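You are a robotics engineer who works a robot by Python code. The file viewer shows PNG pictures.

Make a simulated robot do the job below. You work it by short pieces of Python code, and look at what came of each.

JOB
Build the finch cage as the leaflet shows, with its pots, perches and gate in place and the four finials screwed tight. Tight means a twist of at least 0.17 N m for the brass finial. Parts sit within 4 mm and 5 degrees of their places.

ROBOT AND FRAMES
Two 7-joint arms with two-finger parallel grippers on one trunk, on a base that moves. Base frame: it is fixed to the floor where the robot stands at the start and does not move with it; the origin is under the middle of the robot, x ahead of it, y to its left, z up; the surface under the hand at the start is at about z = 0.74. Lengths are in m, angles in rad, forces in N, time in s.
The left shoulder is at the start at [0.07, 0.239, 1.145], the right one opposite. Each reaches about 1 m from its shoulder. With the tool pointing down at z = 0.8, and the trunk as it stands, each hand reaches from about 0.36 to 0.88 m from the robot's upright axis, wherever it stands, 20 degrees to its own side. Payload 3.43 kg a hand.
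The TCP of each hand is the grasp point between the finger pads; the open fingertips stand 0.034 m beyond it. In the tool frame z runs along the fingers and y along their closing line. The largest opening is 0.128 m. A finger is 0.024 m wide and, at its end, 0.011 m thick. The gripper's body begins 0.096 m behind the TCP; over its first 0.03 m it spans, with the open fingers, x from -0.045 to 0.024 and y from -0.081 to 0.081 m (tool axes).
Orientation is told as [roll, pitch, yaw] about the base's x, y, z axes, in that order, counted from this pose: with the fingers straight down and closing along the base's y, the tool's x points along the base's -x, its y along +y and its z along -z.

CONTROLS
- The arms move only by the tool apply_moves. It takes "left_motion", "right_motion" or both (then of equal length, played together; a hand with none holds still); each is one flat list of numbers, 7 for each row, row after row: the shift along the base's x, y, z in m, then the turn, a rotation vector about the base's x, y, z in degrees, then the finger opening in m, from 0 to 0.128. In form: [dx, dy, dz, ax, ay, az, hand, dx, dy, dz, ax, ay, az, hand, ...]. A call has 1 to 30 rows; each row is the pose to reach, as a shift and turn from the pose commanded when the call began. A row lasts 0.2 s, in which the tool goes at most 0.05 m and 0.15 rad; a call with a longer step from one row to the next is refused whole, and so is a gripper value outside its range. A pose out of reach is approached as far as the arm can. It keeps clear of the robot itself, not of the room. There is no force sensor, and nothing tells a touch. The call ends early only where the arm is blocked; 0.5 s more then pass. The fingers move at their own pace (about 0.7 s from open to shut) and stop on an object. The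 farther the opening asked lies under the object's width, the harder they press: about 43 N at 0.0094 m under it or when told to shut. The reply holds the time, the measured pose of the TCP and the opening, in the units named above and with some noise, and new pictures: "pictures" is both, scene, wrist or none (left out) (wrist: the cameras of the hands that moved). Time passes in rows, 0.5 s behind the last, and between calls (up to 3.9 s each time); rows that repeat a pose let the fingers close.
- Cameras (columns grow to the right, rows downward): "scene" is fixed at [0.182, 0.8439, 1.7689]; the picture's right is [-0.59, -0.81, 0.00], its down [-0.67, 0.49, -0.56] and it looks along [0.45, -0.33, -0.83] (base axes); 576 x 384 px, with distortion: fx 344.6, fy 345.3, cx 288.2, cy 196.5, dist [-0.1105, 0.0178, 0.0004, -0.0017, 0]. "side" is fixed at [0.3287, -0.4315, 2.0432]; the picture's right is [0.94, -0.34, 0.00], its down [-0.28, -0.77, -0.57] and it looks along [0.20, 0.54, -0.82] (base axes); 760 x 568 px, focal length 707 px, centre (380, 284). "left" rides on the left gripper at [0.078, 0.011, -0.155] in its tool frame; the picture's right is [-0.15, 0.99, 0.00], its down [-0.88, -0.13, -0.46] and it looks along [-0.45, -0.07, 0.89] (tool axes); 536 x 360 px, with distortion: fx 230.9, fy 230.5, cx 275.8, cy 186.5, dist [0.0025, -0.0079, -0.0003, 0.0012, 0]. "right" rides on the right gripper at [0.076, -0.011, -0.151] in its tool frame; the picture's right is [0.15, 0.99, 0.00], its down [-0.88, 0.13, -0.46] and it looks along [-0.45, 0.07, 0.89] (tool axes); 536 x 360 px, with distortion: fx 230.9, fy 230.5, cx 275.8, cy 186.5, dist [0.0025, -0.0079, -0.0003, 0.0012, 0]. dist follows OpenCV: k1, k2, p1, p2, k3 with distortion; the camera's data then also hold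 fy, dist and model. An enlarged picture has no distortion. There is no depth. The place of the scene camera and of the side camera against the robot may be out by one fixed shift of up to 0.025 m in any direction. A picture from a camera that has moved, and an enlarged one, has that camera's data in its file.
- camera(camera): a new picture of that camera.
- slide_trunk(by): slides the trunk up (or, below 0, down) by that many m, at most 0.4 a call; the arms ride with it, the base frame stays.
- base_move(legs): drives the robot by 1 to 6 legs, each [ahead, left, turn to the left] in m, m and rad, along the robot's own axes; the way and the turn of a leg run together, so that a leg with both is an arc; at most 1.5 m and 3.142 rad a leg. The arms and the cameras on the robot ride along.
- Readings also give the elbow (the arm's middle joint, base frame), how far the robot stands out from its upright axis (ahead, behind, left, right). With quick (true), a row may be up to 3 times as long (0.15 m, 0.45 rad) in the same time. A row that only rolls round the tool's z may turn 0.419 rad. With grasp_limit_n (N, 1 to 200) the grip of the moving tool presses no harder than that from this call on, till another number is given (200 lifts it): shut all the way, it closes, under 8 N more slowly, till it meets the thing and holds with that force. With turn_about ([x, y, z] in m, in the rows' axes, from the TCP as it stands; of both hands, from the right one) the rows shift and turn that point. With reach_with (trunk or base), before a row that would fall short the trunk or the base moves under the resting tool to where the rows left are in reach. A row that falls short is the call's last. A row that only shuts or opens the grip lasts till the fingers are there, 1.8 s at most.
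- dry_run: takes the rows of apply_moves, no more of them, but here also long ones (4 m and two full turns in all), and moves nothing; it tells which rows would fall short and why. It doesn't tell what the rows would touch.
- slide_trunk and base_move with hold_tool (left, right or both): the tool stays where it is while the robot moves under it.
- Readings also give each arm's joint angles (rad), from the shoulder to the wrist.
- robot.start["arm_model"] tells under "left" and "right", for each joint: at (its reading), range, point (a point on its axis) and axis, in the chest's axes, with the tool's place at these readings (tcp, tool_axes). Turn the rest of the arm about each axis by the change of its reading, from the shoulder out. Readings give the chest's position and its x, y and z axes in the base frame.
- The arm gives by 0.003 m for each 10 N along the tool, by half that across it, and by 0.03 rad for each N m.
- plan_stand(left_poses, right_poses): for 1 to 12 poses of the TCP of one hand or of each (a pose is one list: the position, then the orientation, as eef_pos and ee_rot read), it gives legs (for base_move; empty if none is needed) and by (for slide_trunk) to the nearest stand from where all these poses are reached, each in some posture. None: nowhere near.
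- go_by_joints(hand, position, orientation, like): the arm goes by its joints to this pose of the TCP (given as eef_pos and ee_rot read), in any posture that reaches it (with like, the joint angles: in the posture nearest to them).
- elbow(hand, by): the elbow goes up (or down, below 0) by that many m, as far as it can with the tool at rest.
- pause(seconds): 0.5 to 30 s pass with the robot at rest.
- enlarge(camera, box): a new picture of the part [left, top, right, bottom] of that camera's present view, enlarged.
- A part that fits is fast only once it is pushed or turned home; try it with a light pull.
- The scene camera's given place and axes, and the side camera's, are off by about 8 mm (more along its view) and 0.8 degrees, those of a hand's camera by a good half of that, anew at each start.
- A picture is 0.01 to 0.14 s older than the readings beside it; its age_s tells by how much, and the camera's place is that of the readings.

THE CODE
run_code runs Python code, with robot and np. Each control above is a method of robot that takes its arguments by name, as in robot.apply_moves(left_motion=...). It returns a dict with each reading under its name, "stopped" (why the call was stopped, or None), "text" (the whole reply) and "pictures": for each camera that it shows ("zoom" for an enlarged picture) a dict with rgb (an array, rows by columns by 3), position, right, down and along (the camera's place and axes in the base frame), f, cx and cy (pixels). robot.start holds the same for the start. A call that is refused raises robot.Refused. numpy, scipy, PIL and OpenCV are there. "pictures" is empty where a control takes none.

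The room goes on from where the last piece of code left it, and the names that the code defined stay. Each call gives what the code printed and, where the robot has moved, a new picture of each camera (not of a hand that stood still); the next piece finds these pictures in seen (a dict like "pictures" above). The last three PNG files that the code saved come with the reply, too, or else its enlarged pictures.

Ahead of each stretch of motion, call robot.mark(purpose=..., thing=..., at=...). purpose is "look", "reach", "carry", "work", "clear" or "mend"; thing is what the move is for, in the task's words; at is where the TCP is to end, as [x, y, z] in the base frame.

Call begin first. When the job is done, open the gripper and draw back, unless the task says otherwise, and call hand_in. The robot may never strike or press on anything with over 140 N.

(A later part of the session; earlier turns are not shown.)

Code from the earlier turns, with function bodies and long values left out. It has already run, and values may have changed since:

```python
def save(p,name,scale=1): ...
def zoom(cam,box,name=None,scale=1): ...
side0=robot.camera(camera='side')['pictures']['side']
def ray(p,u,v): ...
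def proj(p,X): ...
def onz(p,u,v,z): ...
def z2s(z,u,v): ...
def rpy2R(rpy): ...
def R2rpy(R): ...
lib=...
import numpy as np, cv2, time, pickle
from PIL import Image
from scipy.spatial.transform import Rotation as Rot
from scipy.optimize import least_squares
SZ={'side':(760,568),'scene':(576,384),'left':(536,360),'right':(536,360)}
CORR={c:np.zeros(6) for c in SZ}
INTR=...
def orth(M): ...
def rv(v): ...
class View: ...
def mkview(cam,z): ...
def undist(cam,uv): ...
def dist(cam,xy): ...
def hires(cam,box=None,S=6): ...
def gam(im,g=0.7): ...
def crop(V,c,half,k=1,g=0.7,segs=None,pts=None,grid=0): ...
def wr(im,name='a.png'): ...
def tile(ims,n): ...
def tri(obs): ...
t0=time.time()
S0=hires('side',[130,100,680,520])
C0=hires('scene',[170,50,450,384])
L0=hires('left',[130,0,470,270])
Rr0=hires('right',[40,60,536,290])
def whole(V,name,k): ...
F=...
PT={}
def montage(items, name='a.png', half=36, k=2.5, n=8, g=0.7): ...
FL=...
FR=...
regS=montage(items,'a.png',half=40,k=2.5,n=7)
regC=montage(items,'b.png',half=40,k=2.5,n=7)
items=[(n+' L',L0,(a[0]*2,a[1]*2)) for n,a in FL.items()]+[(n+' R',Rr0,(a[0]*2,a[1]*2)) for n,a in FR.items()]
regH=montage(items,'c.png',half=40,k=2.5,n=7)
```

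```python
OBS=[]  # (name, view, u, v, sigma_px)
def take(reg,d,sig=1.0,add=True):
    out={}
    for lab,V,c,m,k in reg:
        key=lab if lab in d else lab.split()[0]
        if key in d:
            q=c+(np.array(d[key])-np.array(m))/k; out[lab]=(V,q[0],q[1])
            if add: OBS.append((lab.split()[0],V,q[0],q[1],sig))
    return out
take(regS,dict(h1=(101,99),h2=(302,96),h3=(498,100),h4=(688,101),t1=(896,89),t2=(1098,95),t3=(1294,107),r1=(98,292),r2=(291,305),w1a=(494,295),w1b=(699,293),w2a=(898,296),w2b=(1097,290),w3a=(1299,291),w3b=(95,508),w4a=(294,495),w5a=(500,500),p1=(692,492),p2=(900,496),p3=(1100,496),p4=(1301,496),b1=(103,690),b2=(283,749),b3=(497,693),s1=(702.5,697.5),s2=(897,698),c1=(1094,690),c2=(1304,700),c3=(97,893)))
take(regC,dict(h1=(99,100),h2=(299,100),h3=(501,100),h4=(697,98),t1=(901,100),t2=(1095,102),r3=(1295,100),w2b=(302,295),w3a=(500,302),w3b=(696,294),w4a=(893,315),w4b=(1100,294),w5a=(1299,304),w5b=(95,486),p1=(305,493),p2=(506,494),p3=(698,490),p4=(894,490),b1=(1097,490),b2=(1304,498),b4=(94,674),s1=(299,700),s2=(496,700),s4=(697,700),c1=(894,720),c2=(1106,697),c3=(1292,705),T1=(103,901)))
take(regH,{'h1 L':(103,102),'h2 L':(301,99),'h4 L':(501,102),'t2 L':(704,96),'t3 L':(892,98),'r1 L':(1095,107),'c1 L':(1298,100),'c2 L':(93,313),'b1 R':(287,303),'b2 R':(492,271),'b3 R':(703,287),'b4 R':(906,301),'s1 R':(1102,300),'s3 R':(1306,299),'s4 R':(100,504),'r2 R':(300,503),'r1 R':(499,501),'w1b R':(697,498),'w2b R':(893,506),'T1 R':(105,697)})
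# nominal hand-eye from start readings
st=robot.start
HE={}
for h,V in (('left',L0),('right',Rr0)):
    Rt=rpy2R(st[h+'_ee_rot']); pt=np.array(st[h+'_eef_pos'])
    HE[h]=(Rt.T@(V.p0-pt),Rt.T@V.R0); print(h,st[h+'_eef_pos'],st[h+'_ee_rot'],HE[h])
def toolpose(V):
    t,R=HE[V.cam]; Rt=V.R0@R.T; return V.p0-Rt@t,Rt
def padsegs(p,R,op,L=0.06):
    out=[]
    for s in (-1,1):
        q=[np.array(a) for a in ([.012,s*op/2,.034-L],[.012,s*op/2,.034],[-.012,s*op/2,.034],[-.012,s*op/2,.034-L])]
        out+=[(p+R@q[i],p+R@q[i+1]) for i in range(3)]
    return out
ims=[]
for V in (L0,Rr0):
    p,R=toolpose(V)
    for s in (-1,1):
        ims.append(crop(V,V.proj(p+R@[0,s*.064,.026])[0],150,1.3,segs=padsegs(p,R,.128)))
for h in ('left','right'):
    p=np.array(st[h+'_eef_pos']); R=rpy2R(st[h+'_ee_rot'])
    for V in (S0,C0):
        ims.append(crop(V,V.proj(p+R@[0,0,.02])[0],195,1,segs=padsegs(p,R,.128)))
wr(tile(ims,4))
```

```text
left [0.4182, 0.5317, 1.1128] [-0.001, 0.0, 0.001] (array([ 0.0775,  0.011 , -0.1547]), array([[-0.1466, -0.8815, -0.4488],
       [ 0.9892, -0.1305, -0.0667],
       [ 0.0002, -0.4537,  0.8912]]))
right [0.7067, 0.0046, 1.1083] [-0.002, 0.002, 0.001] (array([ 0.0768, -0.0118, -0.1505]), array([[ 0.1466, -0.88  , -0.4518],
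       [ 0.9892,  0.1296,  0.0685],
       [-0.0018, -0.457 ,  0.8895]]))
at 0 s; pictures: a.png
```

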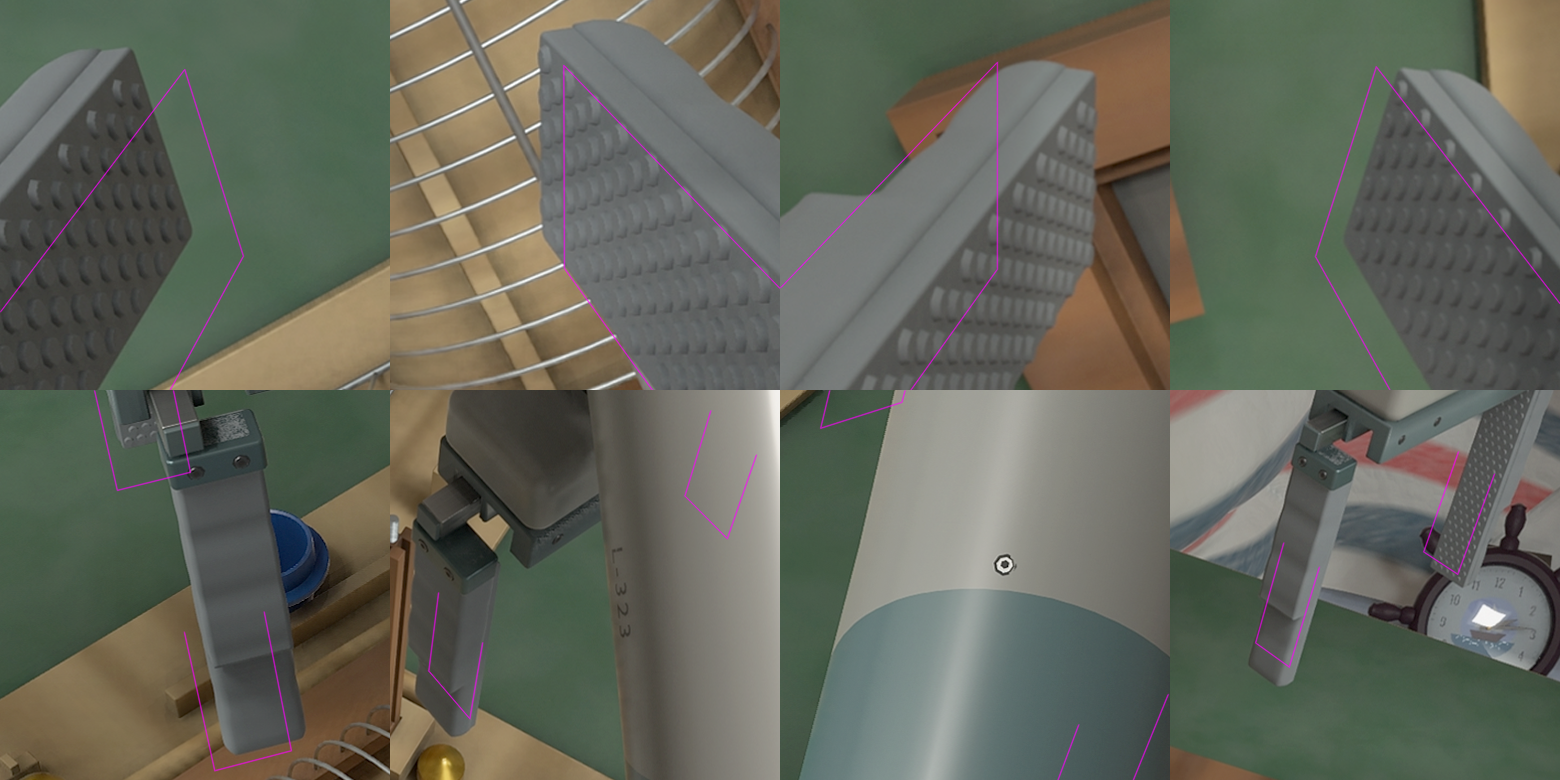

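```python
PADOBS=[] # (view, hand, toolpos, toolR, opening, sx, sy, u, v)
def addpad(V,hand,p,R,op,sx,sy,u,v,sig=1.5): PADOBS.append((V,hand,p,R,op,sx,sy,u,v,sig))
d={('left',-1):((133,49),(193,235),0),('left',1):((541,33),(542,238),1),('right',-1):((1095,72),(1093,263),2),('right',1):((1400,68),(1344,240),3)}
for (h,s),(a,b,j) in d.items():
    V=L0 if h=='left' else Rr0; p,R=toolpose(V); c=V.proj(p+R@[0,s*.064,.026],np.zeros(6))[0]
    for sx,q in ((1,a),(-1,b)):
        uv=c+(np.array(q)-[390*j+195,195])/1.3; addpad(V,h,p,R,.128,sx,s,*uv)
LEVEL=[(['t1','t2','t3','r1','r2','r3'],0.0005),(['b1','b2','b3','b4','s1','s2','s3','s4'],0.0003),(['p1','p2','p3','p4'],0.0003),(['w1b','w2b','w3a','w3b','w4a'],0.0005)]
PADP=np.array([.0115,0.0,0.0])
def BA(verbose=True):
    global PADP
    from collections import Counter
    cnt=Counter(o[0] for o in OBS); names=[n for n in cnt if cnt[n]>1]
    for n in names: PT[n]=tri([(o[1],o[2],o[3]) for o in OBS if o[0]==n])[0]
    cams=['side','scene','left','right']; ob=[o for o in OBS if o[0] in names]
    hv=[]
    for o in ob:
        if o[1].cam in ('left','right') and not any(o[1] is v for v in hv): hv.append(o[1])
    idx={n:i for i,n in enumerate(names)}; hid={id(v):i for i,v in enumerate(hv)}
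    def unpack(x): return {c:x[6*i:6*i+6] for i,c in enumerate(cams)},x[24:27],x[27:27+6*len(hv)].reshape(-1,6),x[27+6*len(hv):].reshape(-1,3)
    def res(x,det=False):
        C,pp,N,P=unpack(x); r=[]; D=[]
        for n,V,u,v,s in ob:
            c=C[V.cam]+(N[hid[id(V)]] if id(V) in hid else 0)
            e=(V.proj(P[idx[n]],c)[0]-[u,v]); r+=list(e/s); D.append((n,V.cam,e))
        for V,h,p,R,op,sx,sy,u,v,s in PADOBS:
            X=p+R@[sx*pp[0],sy*(op/2+pp[1]),.034+pp[2]]; e=V.proj(X,C[V.cam])[0]-[u,v]; r+=list(e/s); D.append(('pad',V.cam,e))
        for ns,s in LEVEL:
            z=np.array([P[idx[n]][2] for n in ns if n in idx]); r+=list((z-z.mean())/s)
        for c in cams:
            f=c in('side','scene'); r+=list(C[c][:3]/(0.014 if f else 0.004))+list(C[c][3:]/(0.012 if f else 0.007))
        r+=list((pp-[.0115,0,0])/[.001,.0007,.001])
        r+=list((N/[3e-4,3e-4,3e-4,8e-4,8e-4,8e-4]).ravel())
        return D if det else np.array(r)
    x0=np.concatenate([CORR[c] for c in cams]+[PADP,np.zeros(6*len(hv))]+[PT[n] for n in names])
    s=least_squares(res,x0,loss='soft_l1',f_scale=2,x_scale=1e-3)
    C,PADP,N,P=unpack(s.x)
    for c in cams: CORR[c]=C[c].copy()
    for n in names: PT[n]=P[idx[n]].copy()
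    cov=np.linalg.inv(s.jac.T@s.jac); sd=np.sqrt(np.diag(cov))
    if verbose:
        for i,c in enumerate(cams): print(c,CORR[c]*1000,'sd',(sd[6*i:6*i+6]*1000).round(1))
        print('pad',PADP*1000,'cost',s.cost,len(s.fun)-len(s.x)); print('view noise',(N*1000).round(2))
        print('big:',[(n,c,e.round(1).tolist()) for n,c,e in res(s.x,True) if np.abs(e).max()>2])
    return names
names=BA()
for n in names: print(n,PT[n])
```

```text
side [-7.8291  0.3953 -1.7688 -9.4323  6.2699 -3.991 ] sd [2.4 2.4 3.2 1.6 1.7 1.5]
scene [ 1.8311 -0.5625 -5.8116  3.1537 -6.9273  0.856 ] sd [2.1 2.2 3.1 1.7 1.9 1.5]
left [3.9749 2.258  6.5701 0.258  0.0873 3.5399] sd [0.6 0.8 2.1 3.3 2.7 1.4]
right [ -6.6309   1.538  -11.3587   1.8129  -1.9921   0.8042] sd [0.5 0.7 2.2 2.5 2.1 1.3]
pad [11.5813 -0.3068  0.2182] cost 19.786575394375262 89
view noise [[ 0.   -0.    0.02  0.01 -0.02 -0.13]
 [ 0.    0.   -0.02  0.03  0.01  0.09]]
big: []
h1 [0.3972 0.7104 0.7684]
h2 [0.4676 0.5456 0.7545]
h3 [0.6178 0.804  0.7749]
h4 [0.6883 0.6392 0.7611]
t1 [0.2624 0.7825 0.7443]
t2 [0.6123 0.9284 0.7441]
t3 [0.4117 0.4232 0.7441]
r1 [0.5752 0.4538 0.744 ]
r2 [0.6823 0.185  0.7442]
w1b [0.6891 0.2537 0.9321]
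w2b [0.7586 0.2815 0.9319]
w3a [0.7504 0.4904 0.9324]
w3b [0.8346 0.2801 0.9321]
w4a [0.8192 0.5182 0.9323]
w5a [0.8813 0.5307 0.8921]
p1 [0.5415 0.5257 0.9754]
p2 [0.597  0.5489 0.9755]
p3 [0.652  0.5714 0.9753]
p4 [0.7075 0.5947 0.9754]
b1 [ 1.0165 -0.0903  0.7704]
b2 [ 0.8205 -0.189   0.7705]
b3 [0.6952 0.0605 0.7704]
s1 [ 0.99   -0.0812  0.7704]
s2 [ 0.8291 -0.1622  0.7704]
c1 [0.378  0.7183 0.7676]
c2 [0.4598 0.5262 0.7523]
c3 [0.6253 0.8235 0.7763]
b4 [0.8905 0.1596 0.7704]
s4 [0.8817 0.1327 0.7704]
T1 [ 0.7741 -0.492   0.7291]
at 0 s; pictures: none, as the robot has not moved
```

```python
wr(crop(S0,(2060,750),(340,360),2),'a.png')
wr(crop(C0,(700,720),(290,290),2.4),'b.png')
wr(crop(Rr0,(2560,900),(440,320),1.6),'c.png')
```

```text
at 0 s; pictures: a.png, b.png, c.png
```

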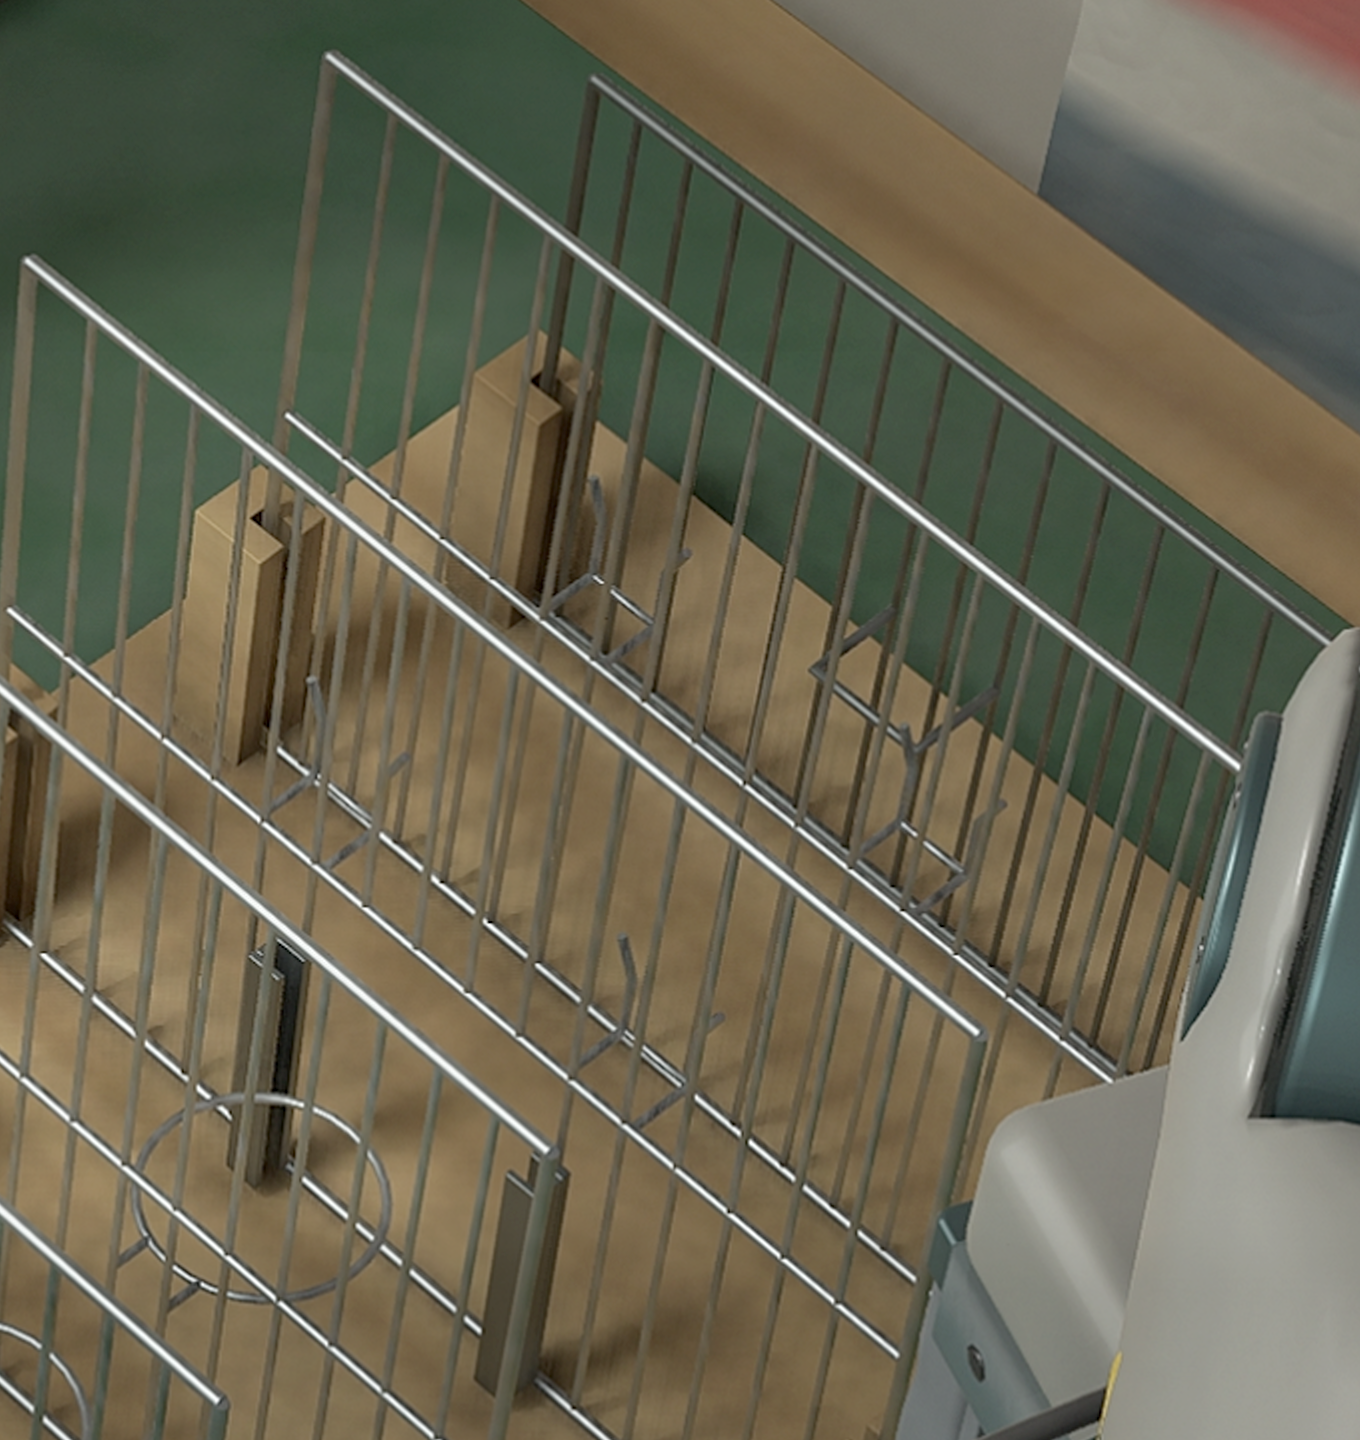

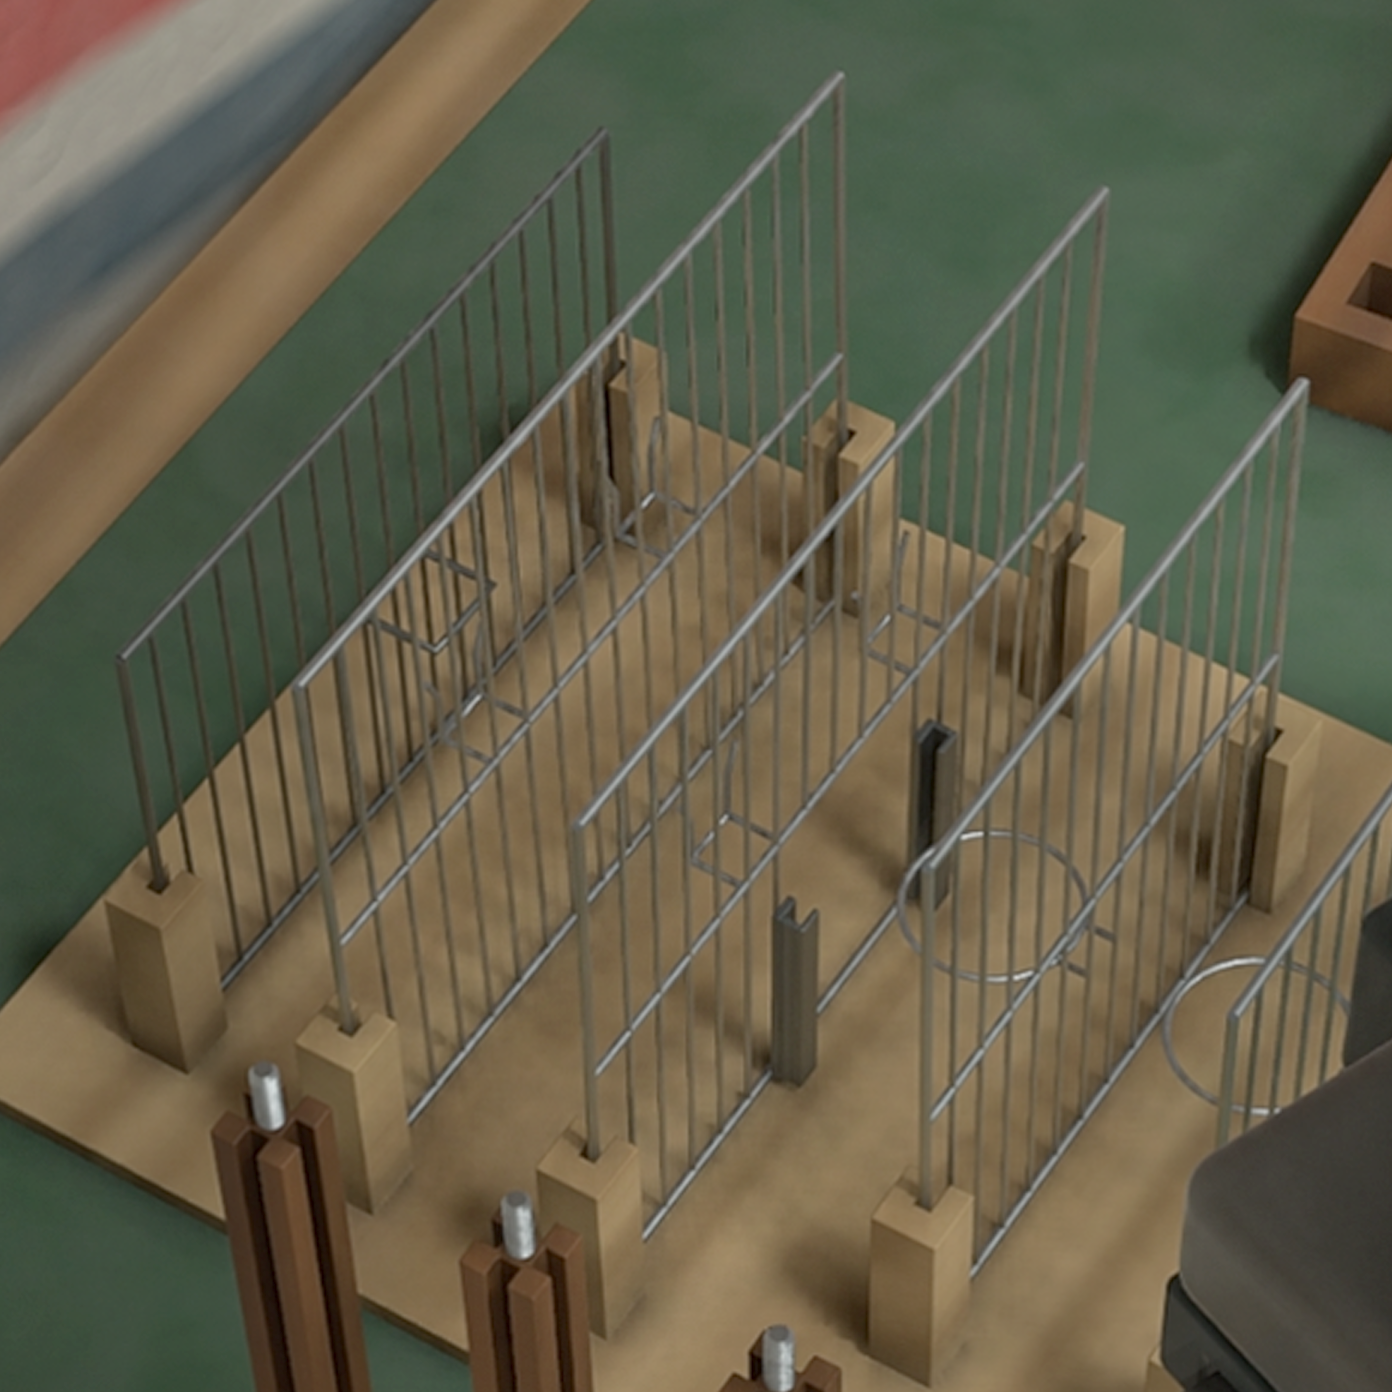

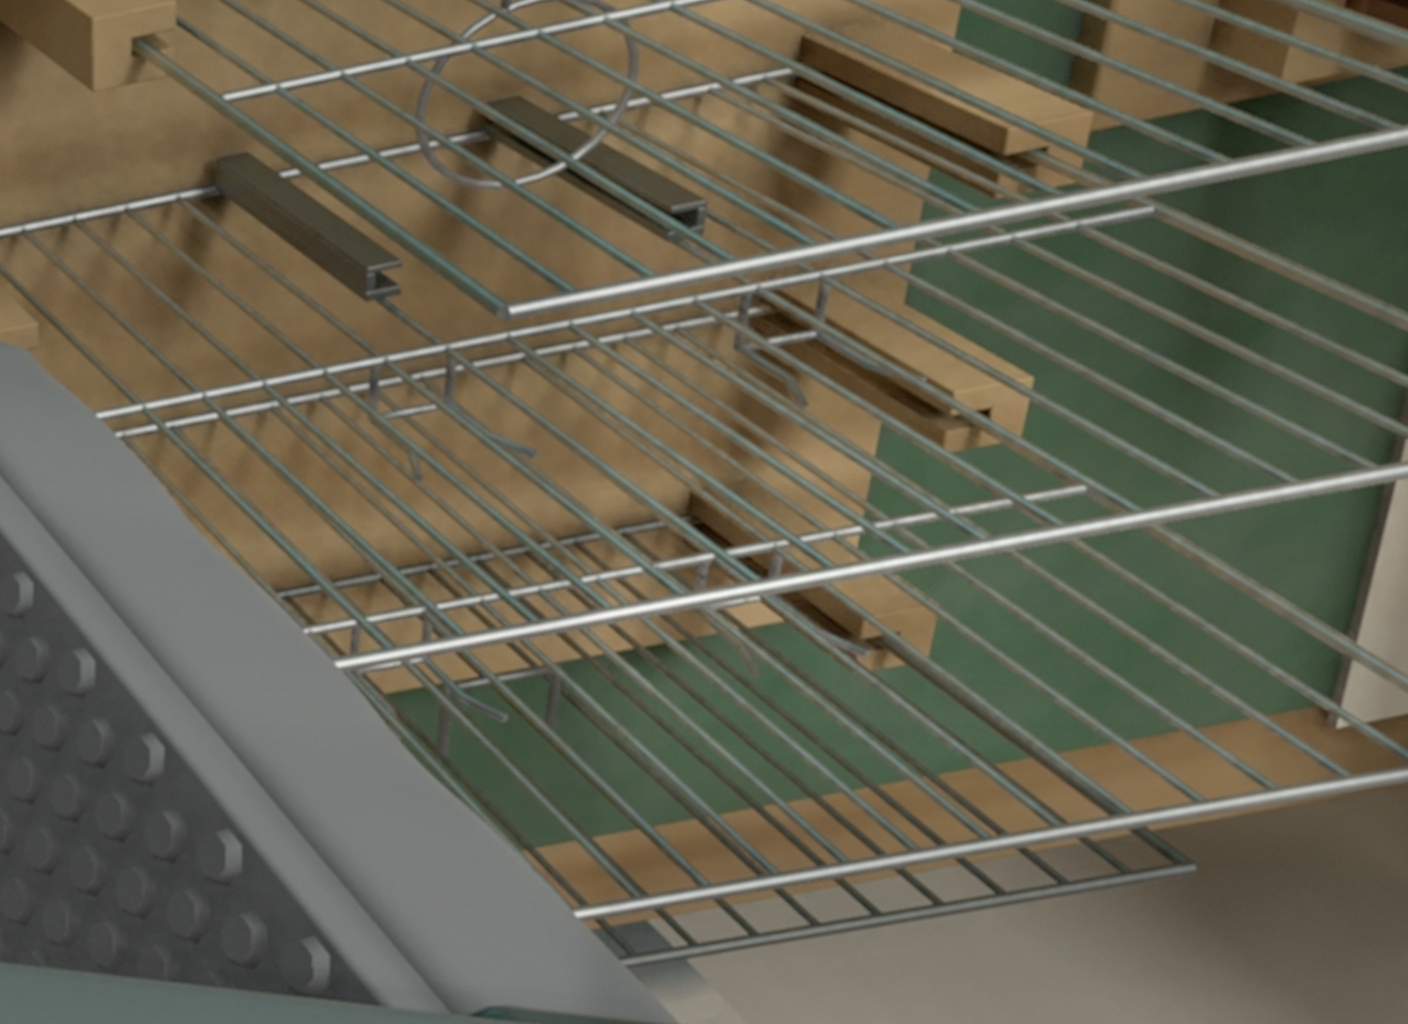

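```python
TH=np.radians(22.3)
def Rz(a): return rv([0,0,a])
RT=Rz(TH)
def T(X): return np.array(X)@RT       # base -> table frame (u,v,z)
def Ti(U): return np.array(U)@RT.T
def cp(V,c,half,k):
    h=np.array([half,half]) if np.isscalar(half) else np.array(half)
    return lambda x,y:(V,c[0]-h[0]+x/k,c[1]-h[1]+y/k)
s=cp(S0,(2060,750),(340,360),2); c=cp(C0,(700,720),290,2.4); r=cp(Rr0,(2560,900),(440,320),1.6)
def pr(n,*o):
    X,e=tri(o); print(n,T(X),e); return X
for n in ['t1','t2','t3','r1','r2','w1b','w2b','w3a','w3b','w4a','p1','p2','p3','p4','s1','s2','s4','h1','h2','h3','h4']: print(n,T(PT[n]))
pr('bail L',s(815,668),c(437,650),r(555,670)); pr('bail R',s(915,752),c(495,582),r(447,688))
pr('bail base L',s(888,613),c(372,620)); pr('bail base R',s(995,690),c(428,555))
pr('grid TL',s(594,80),c(122,657),r(1192,868)); pr('grid TR',c(603,132),r(622,962))
pr('rest baseL',s(265,815),c(742,885)); pr('rest baseR',s(322,868),c(778,840)); pr('rest cL',s(315,778),c(693,860)); pr('rest cR',s(375,835),c(730,818)); pr('tipR',s(405,757),c(737,745))
pr('rest2 cL',s(622,1032),c(866,652)); pr('rest2 cR',s(685,1088),c(900,608)); pr('rest2 tipR',s(720,1017),c(905,535))
pr('guideL',s(278,955),c(797,908),r(690,218)); pr('guideR',s(537,1172),c(935,733),r(383,280))
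pr('hoop2',s(262,1198),c(993,906),r(527,92))
pr('w2a',s(-165+0,0) if 0 else [o for o in OBS if o[0]=='w2a'][0][1:4],c(931,866))
pr('w1a',[o for o in OBS if o[0]=='w1a'][0][1:4],c(1233,1017))
pr('w4b',c(838,77),r(560,917))
pr('w3 midL',s(8,608),c(597,1075),r(1155,208)); pr('w4 midL',s(287,413),c(341,945),r(1087,488))
pr('blk5 corner',s(543,418),c(195,878)); pr('blk4 corner',s(265,562),c(398,1020))
```

```text
t1 [0.5397 0.6244 0.7443]
t2 [0.9188 0.6266 0.7441]
t3 [0.5415 0.2353 0.7441]
r1 [0.7044 0.2016 0.744 ]
r2 [ 0.7015 -0.0877  0.7442]
w1b [ 0.7338 -0.0268  0.9321]
w2b [ 0.8087 -0.0274  0.9319]
w3a [0.8804 0.1689 0.9324]
w3b [ 0.8785 -0.0576  0.9321]
w4a [0.9545 0.1686 0.9323]
p1 [0.7005 0.2809 0.9754]
p2 [0.7606 0.2813 0.9755]
p3 [0.8201 0.2812 0.9753]
p4 [0.8802 0.2818 0.9754]
s1 [ 0.8851 -0.4508  0.7704]
s2 [ 0.7056 -0.4646  0.7704]
s4 [ 0.8662 -0.2118  0.7704]
h1 [0.637  0.5066 0.7684]
h2 [0.6396 0.3273 0.7545]
h3 [0.8767 0.5094 0.7749]
h4 [0.8794 0.3303 0.7611]
bail L [0.9953 0.0673 0.8187] [0.49, 0.14, 0.4]
bail R [0.9946 0.0412 0.819 ] [0.26, 0.4, 0.36]
bail base L [1.015  0.0676 0.819 ] [0.36, 0.36]
bail base R [1.0158 0.0416 0.8187] [0.83, 0.83]
grid TL [1.0175 0.1565 0.8912] [0.3, 0.41, 0.38]
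grid TR [0.9751 0.0029 0.9397] [10.69, 10.69]
rest baseL [0.8827 0.1024 0.8366] [0.35, 0.35]
rest baseR [0.882  0.0867 0.8369] [0.03, 0.03]
rest cL [0.8961 0.1024 0.8367] [0.17, 0.17]
rest cR [0.8957 0.0862 0.8357] [0.31, 0.31]
tipR [0.896  0.0828 0.8604] [0.41, 0.41]
rest2 cL [0.8951 0.0247 0.8367] [0.47, 0.47]
rest2 cR [0.8947 0.0084 0.837 ] [0.06, 0.06]
rest2 tipR [0.8958 0.0049 0.8601] [0.21, 0.21]
guideL [0.8752 0.0882 0.8154] [0.37, 0.91, 0.72]
guideR [0.8753 0.0226 0.8145] [0.4, 0.53, 0.65]
hoop2 [0.8392 0.056  0.806 ] [0.18, 0.03, 0.15]
w2a [0.8098 0.1396 0.9327] [0.08, 0.08]
w1a [0.7353 0.1406 0.9318] [0.09, 0.09]
w4b [ 0.9302 -0.0263  0.9606] [6.43, 6.43]
w3 midL [0.8814 0.1679 0.8374] [0.4, 0.12, 0.31]
w4 midL [0.9538 0.1675 0.8371] [0.33, 0.07, 0.29]
blk5 corner [1.0112 0.1514 0.8065] [0.34, 0.34]
blk4 corner [0.9446 0.1612 0.8069] [0.37, 0.37]
at 0 s; pictures: none, as the robot has not moved
```

```python
wr(crop(S0,(1140,930),(420,330),1.7),'a.png')
wr(crop(C0,(620,1550),(520,450),1.4),'b.png')
wr(crop(S0,(900,520),(500,340),1.5),'c.png')
```

```text
at 0 s; pictures: a.png, b.png, c.png
```

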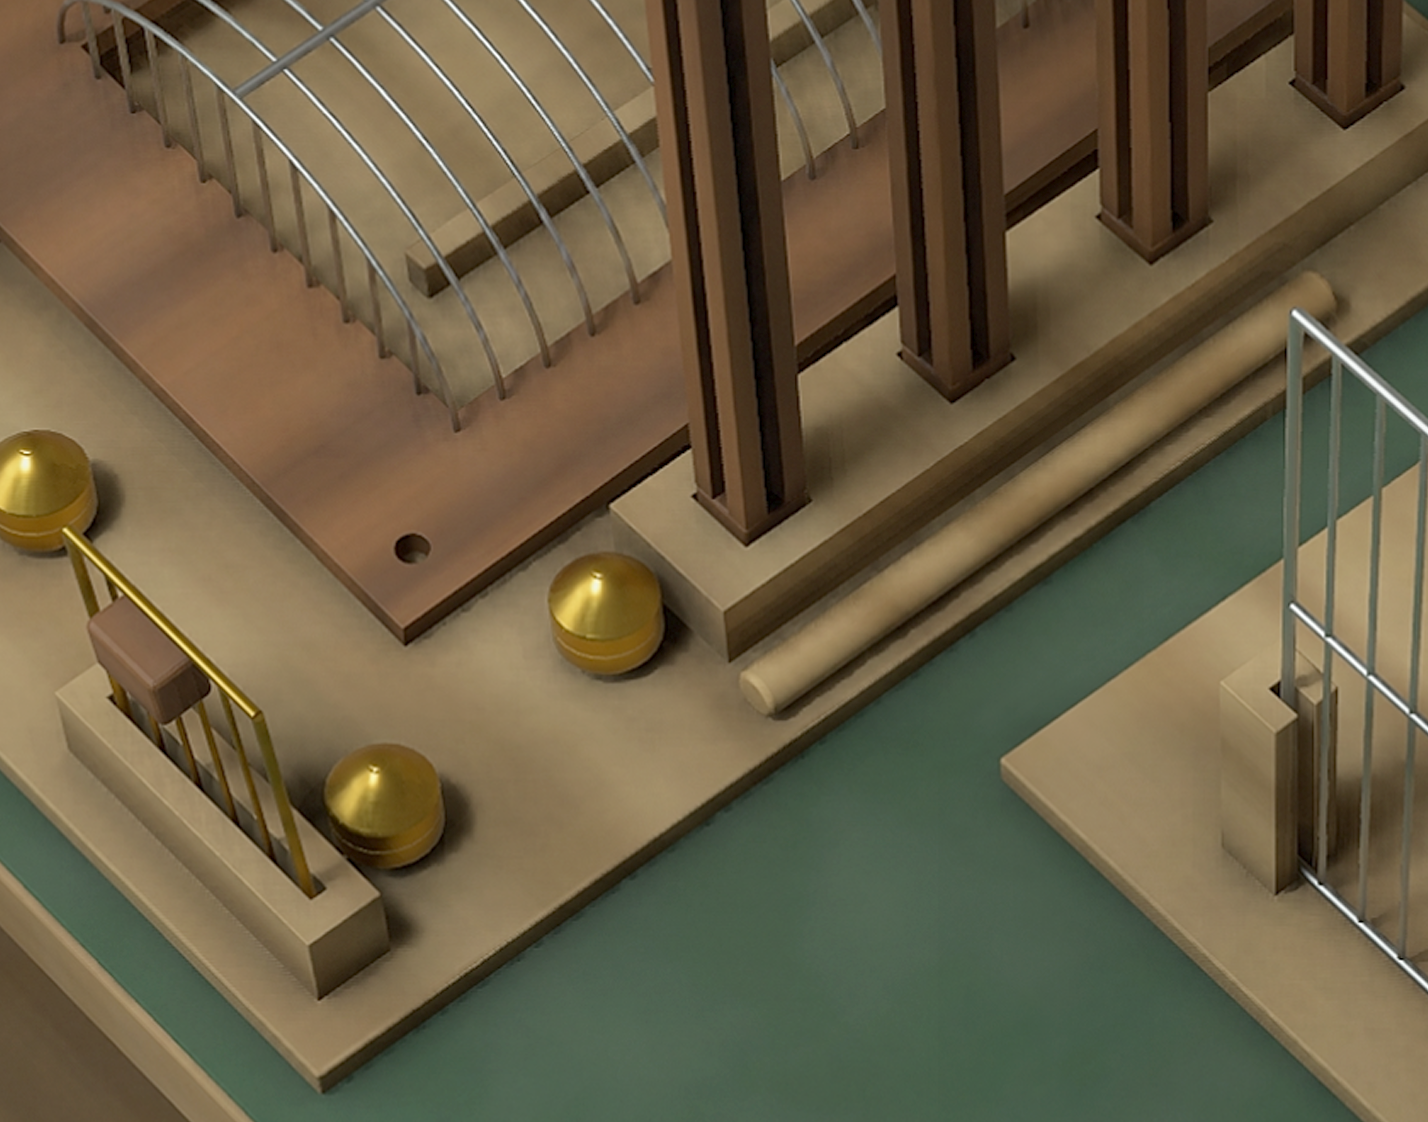

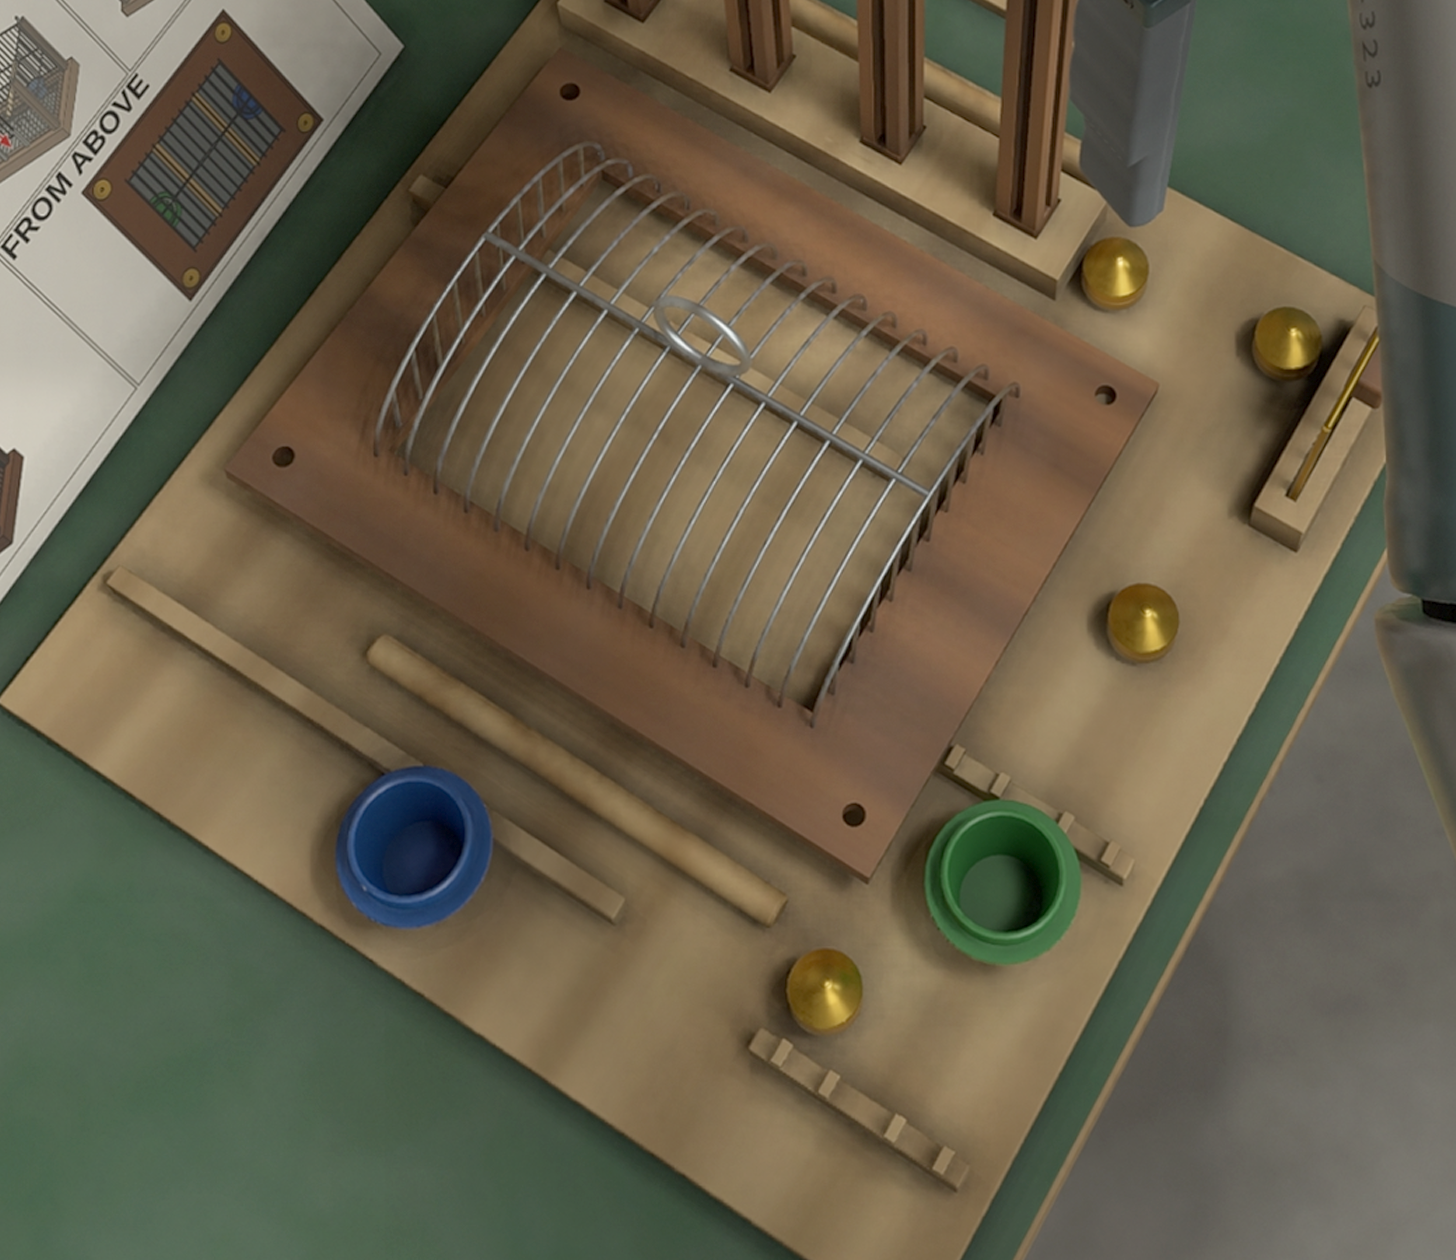

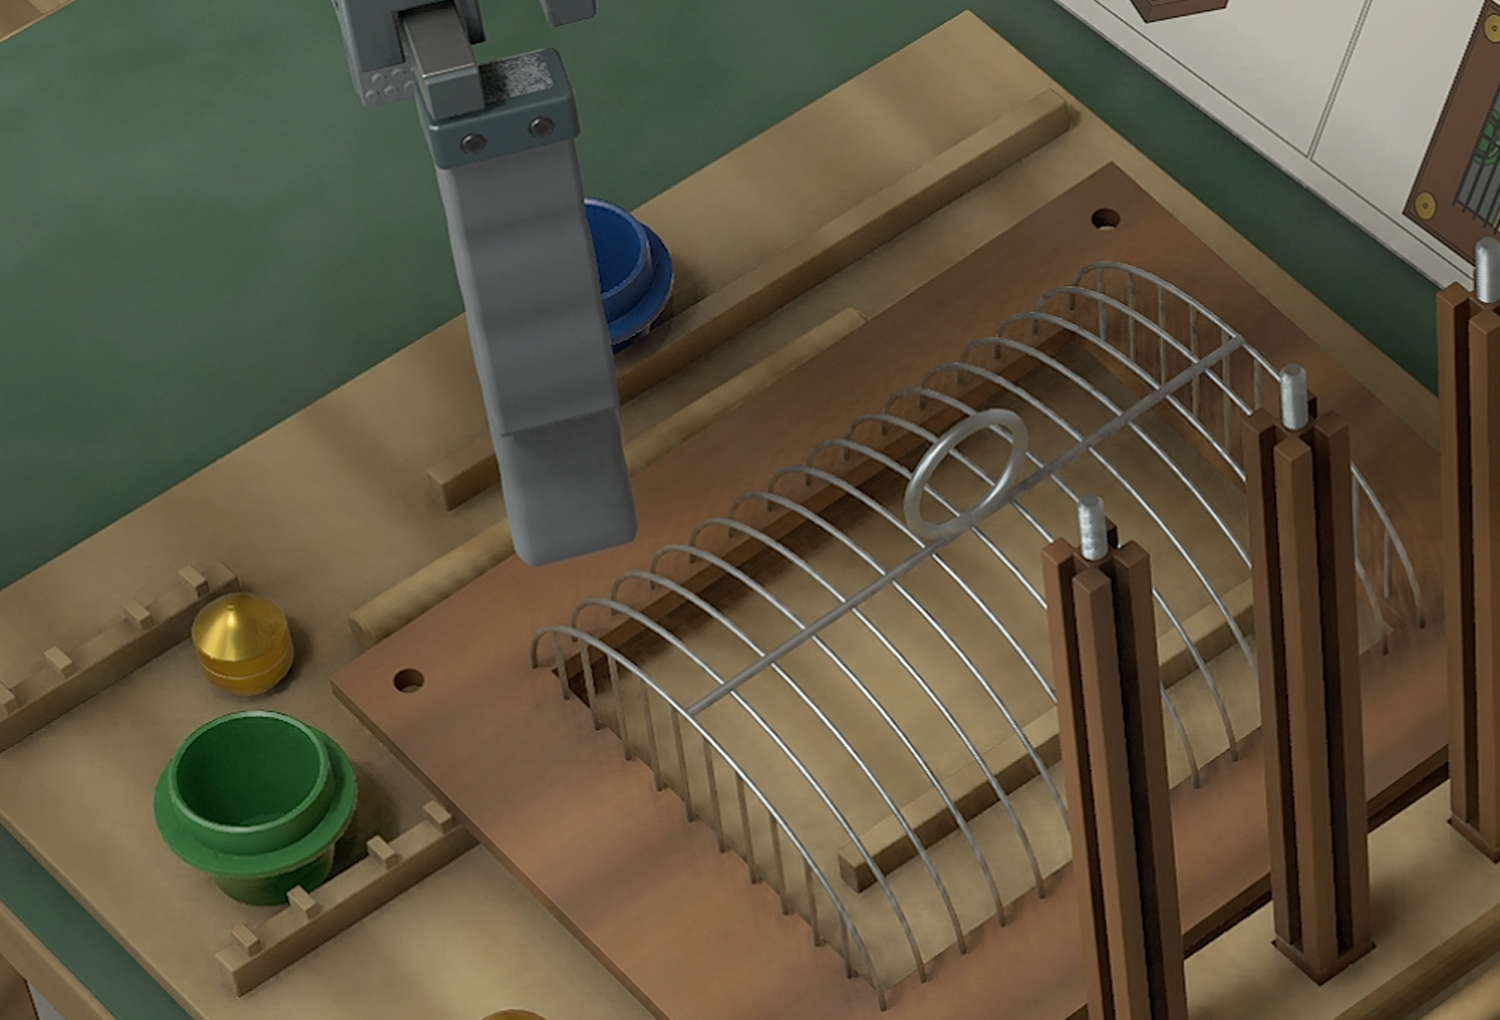

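```python
a=cp(S0,(1140,930),(420,330),1.7); b=cp(C0,(620,1550),(520,450),1.4); c=cp(S0,(900,520),(500,340),1.5); l=lambda x,y:(L0,2*x,2*y)
pr('f1',a(596,576),b(1114,273)); pr('f2',a(374,769),b(1289,348)); pr('f3',a(25,453),b(1147,627)); pr('f4',c(230,607),b(827,990))
pr('green',c(251,770),b(1003,870),l(666,180)); pr('blue',b(411,836),l(891,348))
def oz(o,z): return T(o[0].onz(o[1],o[2],z))
print('perch1',oz(a(755,693),.7495),oz(a(1318,288),.7495)); print('perch2',oz(b(378,648),.7495),oz(b(775,910),.7495),oz(l(751,238),.7495),oz(l(822,446),.7495))
pr('block',a(610,507),b(1058,283)); print(oz(a(729,660),.744),oz(b(1058,298),.744),oz(a(724,608),.76))
pr('gateL',a(66,532),l(410,302),b(1326,430)); pr('gateR',a(259,716),l(312,366))
pr('ring',c(966,474),b(702,335)); pr('ridge0',c(690,712),b(930,493)); pr('ridge1',c(1243,340),b(487,236))
pr('post1 foot',a(695,497),b(1030,237)); 
pr('holder',a(54,692),b(1297,535)); print(oz(a(319,998),.744),oz(a(388,950),.744))
sh=zoom('side',[480,0,760,210],'a.png',1.3); ch=zoom('scene',[0,0,345,230],'b.png',1.8)
```

```text
f1 [0.6598 0.2874 0.7651] [1.05, 1.05]
f2 [0.5907 0.2794 0.7645] [1.75, 1.75]
f3 [0.5853 0.3984 0.7664] [1.73, 1.73]
f4 [0.6157 0.558  0.7697] [0.8, 0.8]
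green [0.5833 0.4991 0.7818] [0.87, 0.63, 1.45]
blue [0.7548 0.5921 0.7801] [1.95, 1.95]
perch1 [0.6731 0.2486 0.7495] [0.8429 0.2506 0.7495]
perch2 [0.8139 0.5423 0.7495] [0.6459 0.5429 0.7495] [0.6469 0.5443 0.7495] [0.8132 0.5422 0.7495]
block [0.6755 0.3013 0.7632] [0.47, 0.47]
[0.6769 0.2627 0.744 ] [0.6756 0.299  0.744 ] [0.6784 0.2648 0.76  ]
gateL [0.5582 0.3308 0.8306] [1.23, 3.34, 2.5]
gateR [0.5587 0.2636 0.8319] [0.21, 0.21]
ring [0.7561 0.4125 0.8377] [0.02, 0.02]
ridge0 [0.6644 0.4126 0.816 ] [0.41, 0.41]
ridge1 [0.8489 0.4152 0.8193] [0.53, 0.53]
post1 foot [0.6927 0.2909 0.7631] [0.75, 0.75]
holder [0.5536 0.3418 0.7648] [0.49, 0.49]
[0.5538 0.2522 0.744 ] [0.5726 0.2521 0.744 ]
at 0 s; pictures: a.png, b.png
```

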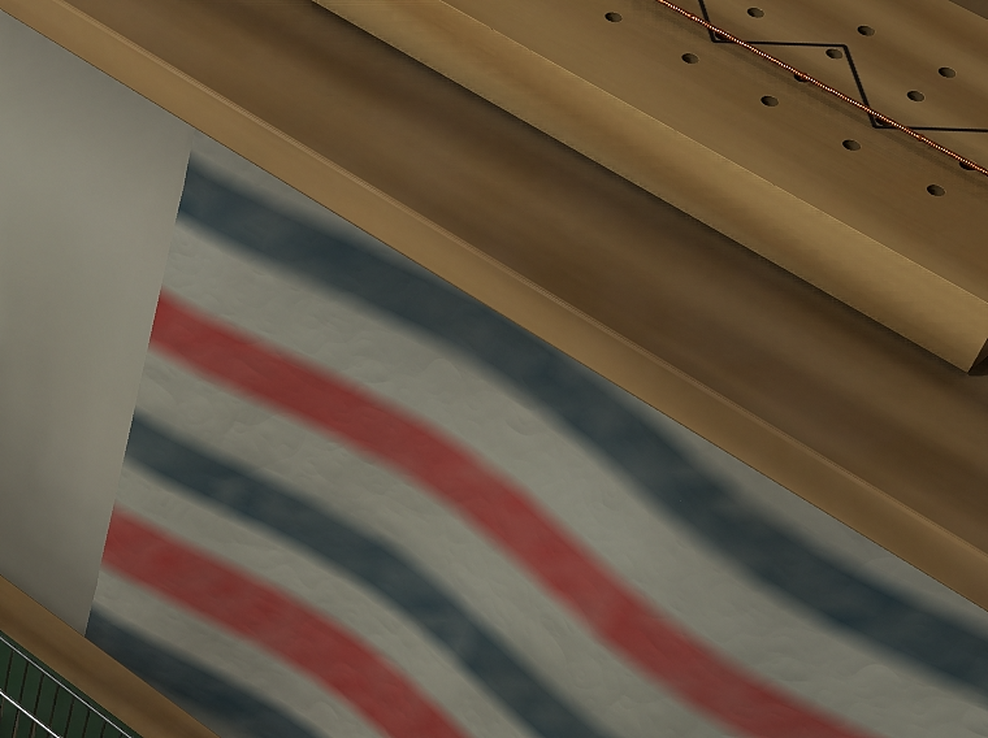

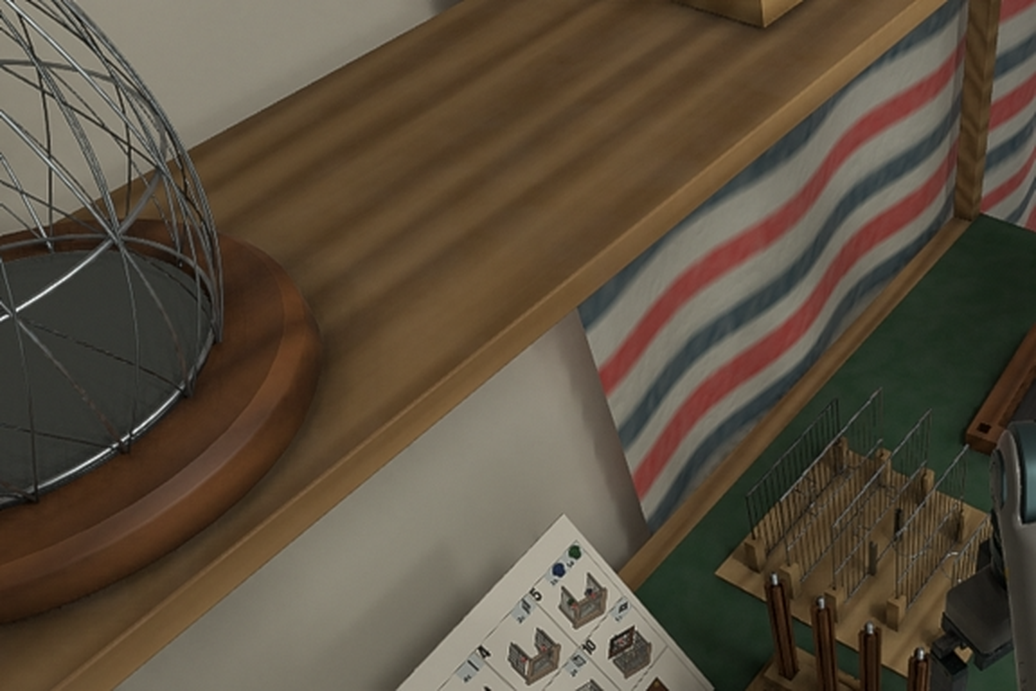

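```python
Vs=mkview('side',sh); Vc=mkview('scene',ch)
def plane(V,p1,p2):
    o,d1=V.ray(*p1); o,d2=V.ray(*p2); n=np.cross(d1,d2); n/=np.linalg.norm(n); return o,n
def line2(pl1,V,p1,p2):
    return [T(V.onplane(*p,*pl1)) for p in (p1,p2)]
A=np.array
pl=plane(Vs,A((0,18))/1.3,A((988,610))/1.3); print('shelf low',line2(pl,Vc,A((100,690))/1.8,A((945,0))/1.8))
pl=plane(Vs,A((45,0))/1.3,A((988,552))/1.3); print('shelf top',line2(pl,Vc,A((35,690))/1.8,A((918,0))/1.8))
print('back edge',T(S0.onz(2*930,2*143,.738)),T(S0.onz(2*1640,2*683,.738)),T(C0.onz(2*490,2*40,.738)),T(C0.onz(2*100,2*460,.738)))
print('front edge',T(S0.onz(2*22,2*208,.738)),T(S0.onz(2*890,2*1105,.738)),T(C0.onz(2*852,2*160,.738)))
print('leaflet foot',T(S0.onz(2*778,2*255,.738)),T(S0.onz(2*445,2*10,.738)),T(S0.onz(2*930,2*143,.738)))
X,e=tri([(S0,*S0.proj(np.array(side0['position'])+ray(side0,437,71.6),np.zeros(6))[0]),(C0,2*22,2*375)]); print('leaflet top right',T(X),e)
print('legs on floor',T(S0.onz(2*625,2*1062,0)),T(S0.onz(2*250,2*657,0)),T(S0.onz(2*598,2*1030,0)))
print(robot.start['text'])
wr(gam(zoom('side',[0,200,480,568])['rgb']),'a.png')
```

```text
shelf low [array([1.0791, 0.7319, 1.2333]), array([ 0.9101, -0.098 ,  1.3863])]
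shelf top [array([1.2826, 0.7654, 1.0906]), array([ 0.8913, -0.0145,  1.4208])]
back edge [1.1455 0.3504 0.738 ] [ 1.1425 -0.3748  0.738 ] [ 1.1408 -0.7248  0.738 ] [1.1449 0.2818 0.738 ]
front edge [0.5239 0.8038 0.738 ] [ 0.5233 -0.2367  0.738 ] [ 0.53   -0.7365  0.738 ]
leaflet foot [0.9602 0.3426 0.738 ] [0.937  0.7621 0.738 ] [1.1455 0.3504 0.738 ]
leaflet top right [1.109  0.3521 0.9982] [0.13, 0.13]
legs on floor [0.577  0.1331 0.    ] [0.5708 0.7793 0.    ] [0.5785 0.1771 0.    ]
time: 0.0
left_eef_pos: [0.4182, 0.5317, 1.1128]
left_ee_rot: [-0.001, 0.0, 0.001]
left_opening: 0.1279
left_joint angles: [2.278, 1.438, -1.756, 1.932, 1.855, -2.016, 0.552]
left_elbow: [0.1416, 0.6587, 1.1972]
right_eef_pos: [0.7067, 0.0046, 1.1083]
right_ee_rot: [-0.002, 0.002, 0.001]
right_opening: 0.128
right_joint angles: [1.806, 0.079, -1.405, 0.99, -1.473, 1.85, -2.196]
right_elbow: [0.4844, -0.2409, 1.2499]
trunk travel left (down, up): [-0.625, 0.315]
robot x, y, heading: [-0.0018, 0.0047, -0.001]
stands out: [0.761, 0.299, 0.734, 0.318]
chest position: [0.0037, 0.0033, 1.1445]
chest axes: [[1.0, 0.0, -0.0038], [0.0, 1.0, -0.0021], [0.0038, 0.0021, 1.0]]
at 0 s; pictures: a.png
```

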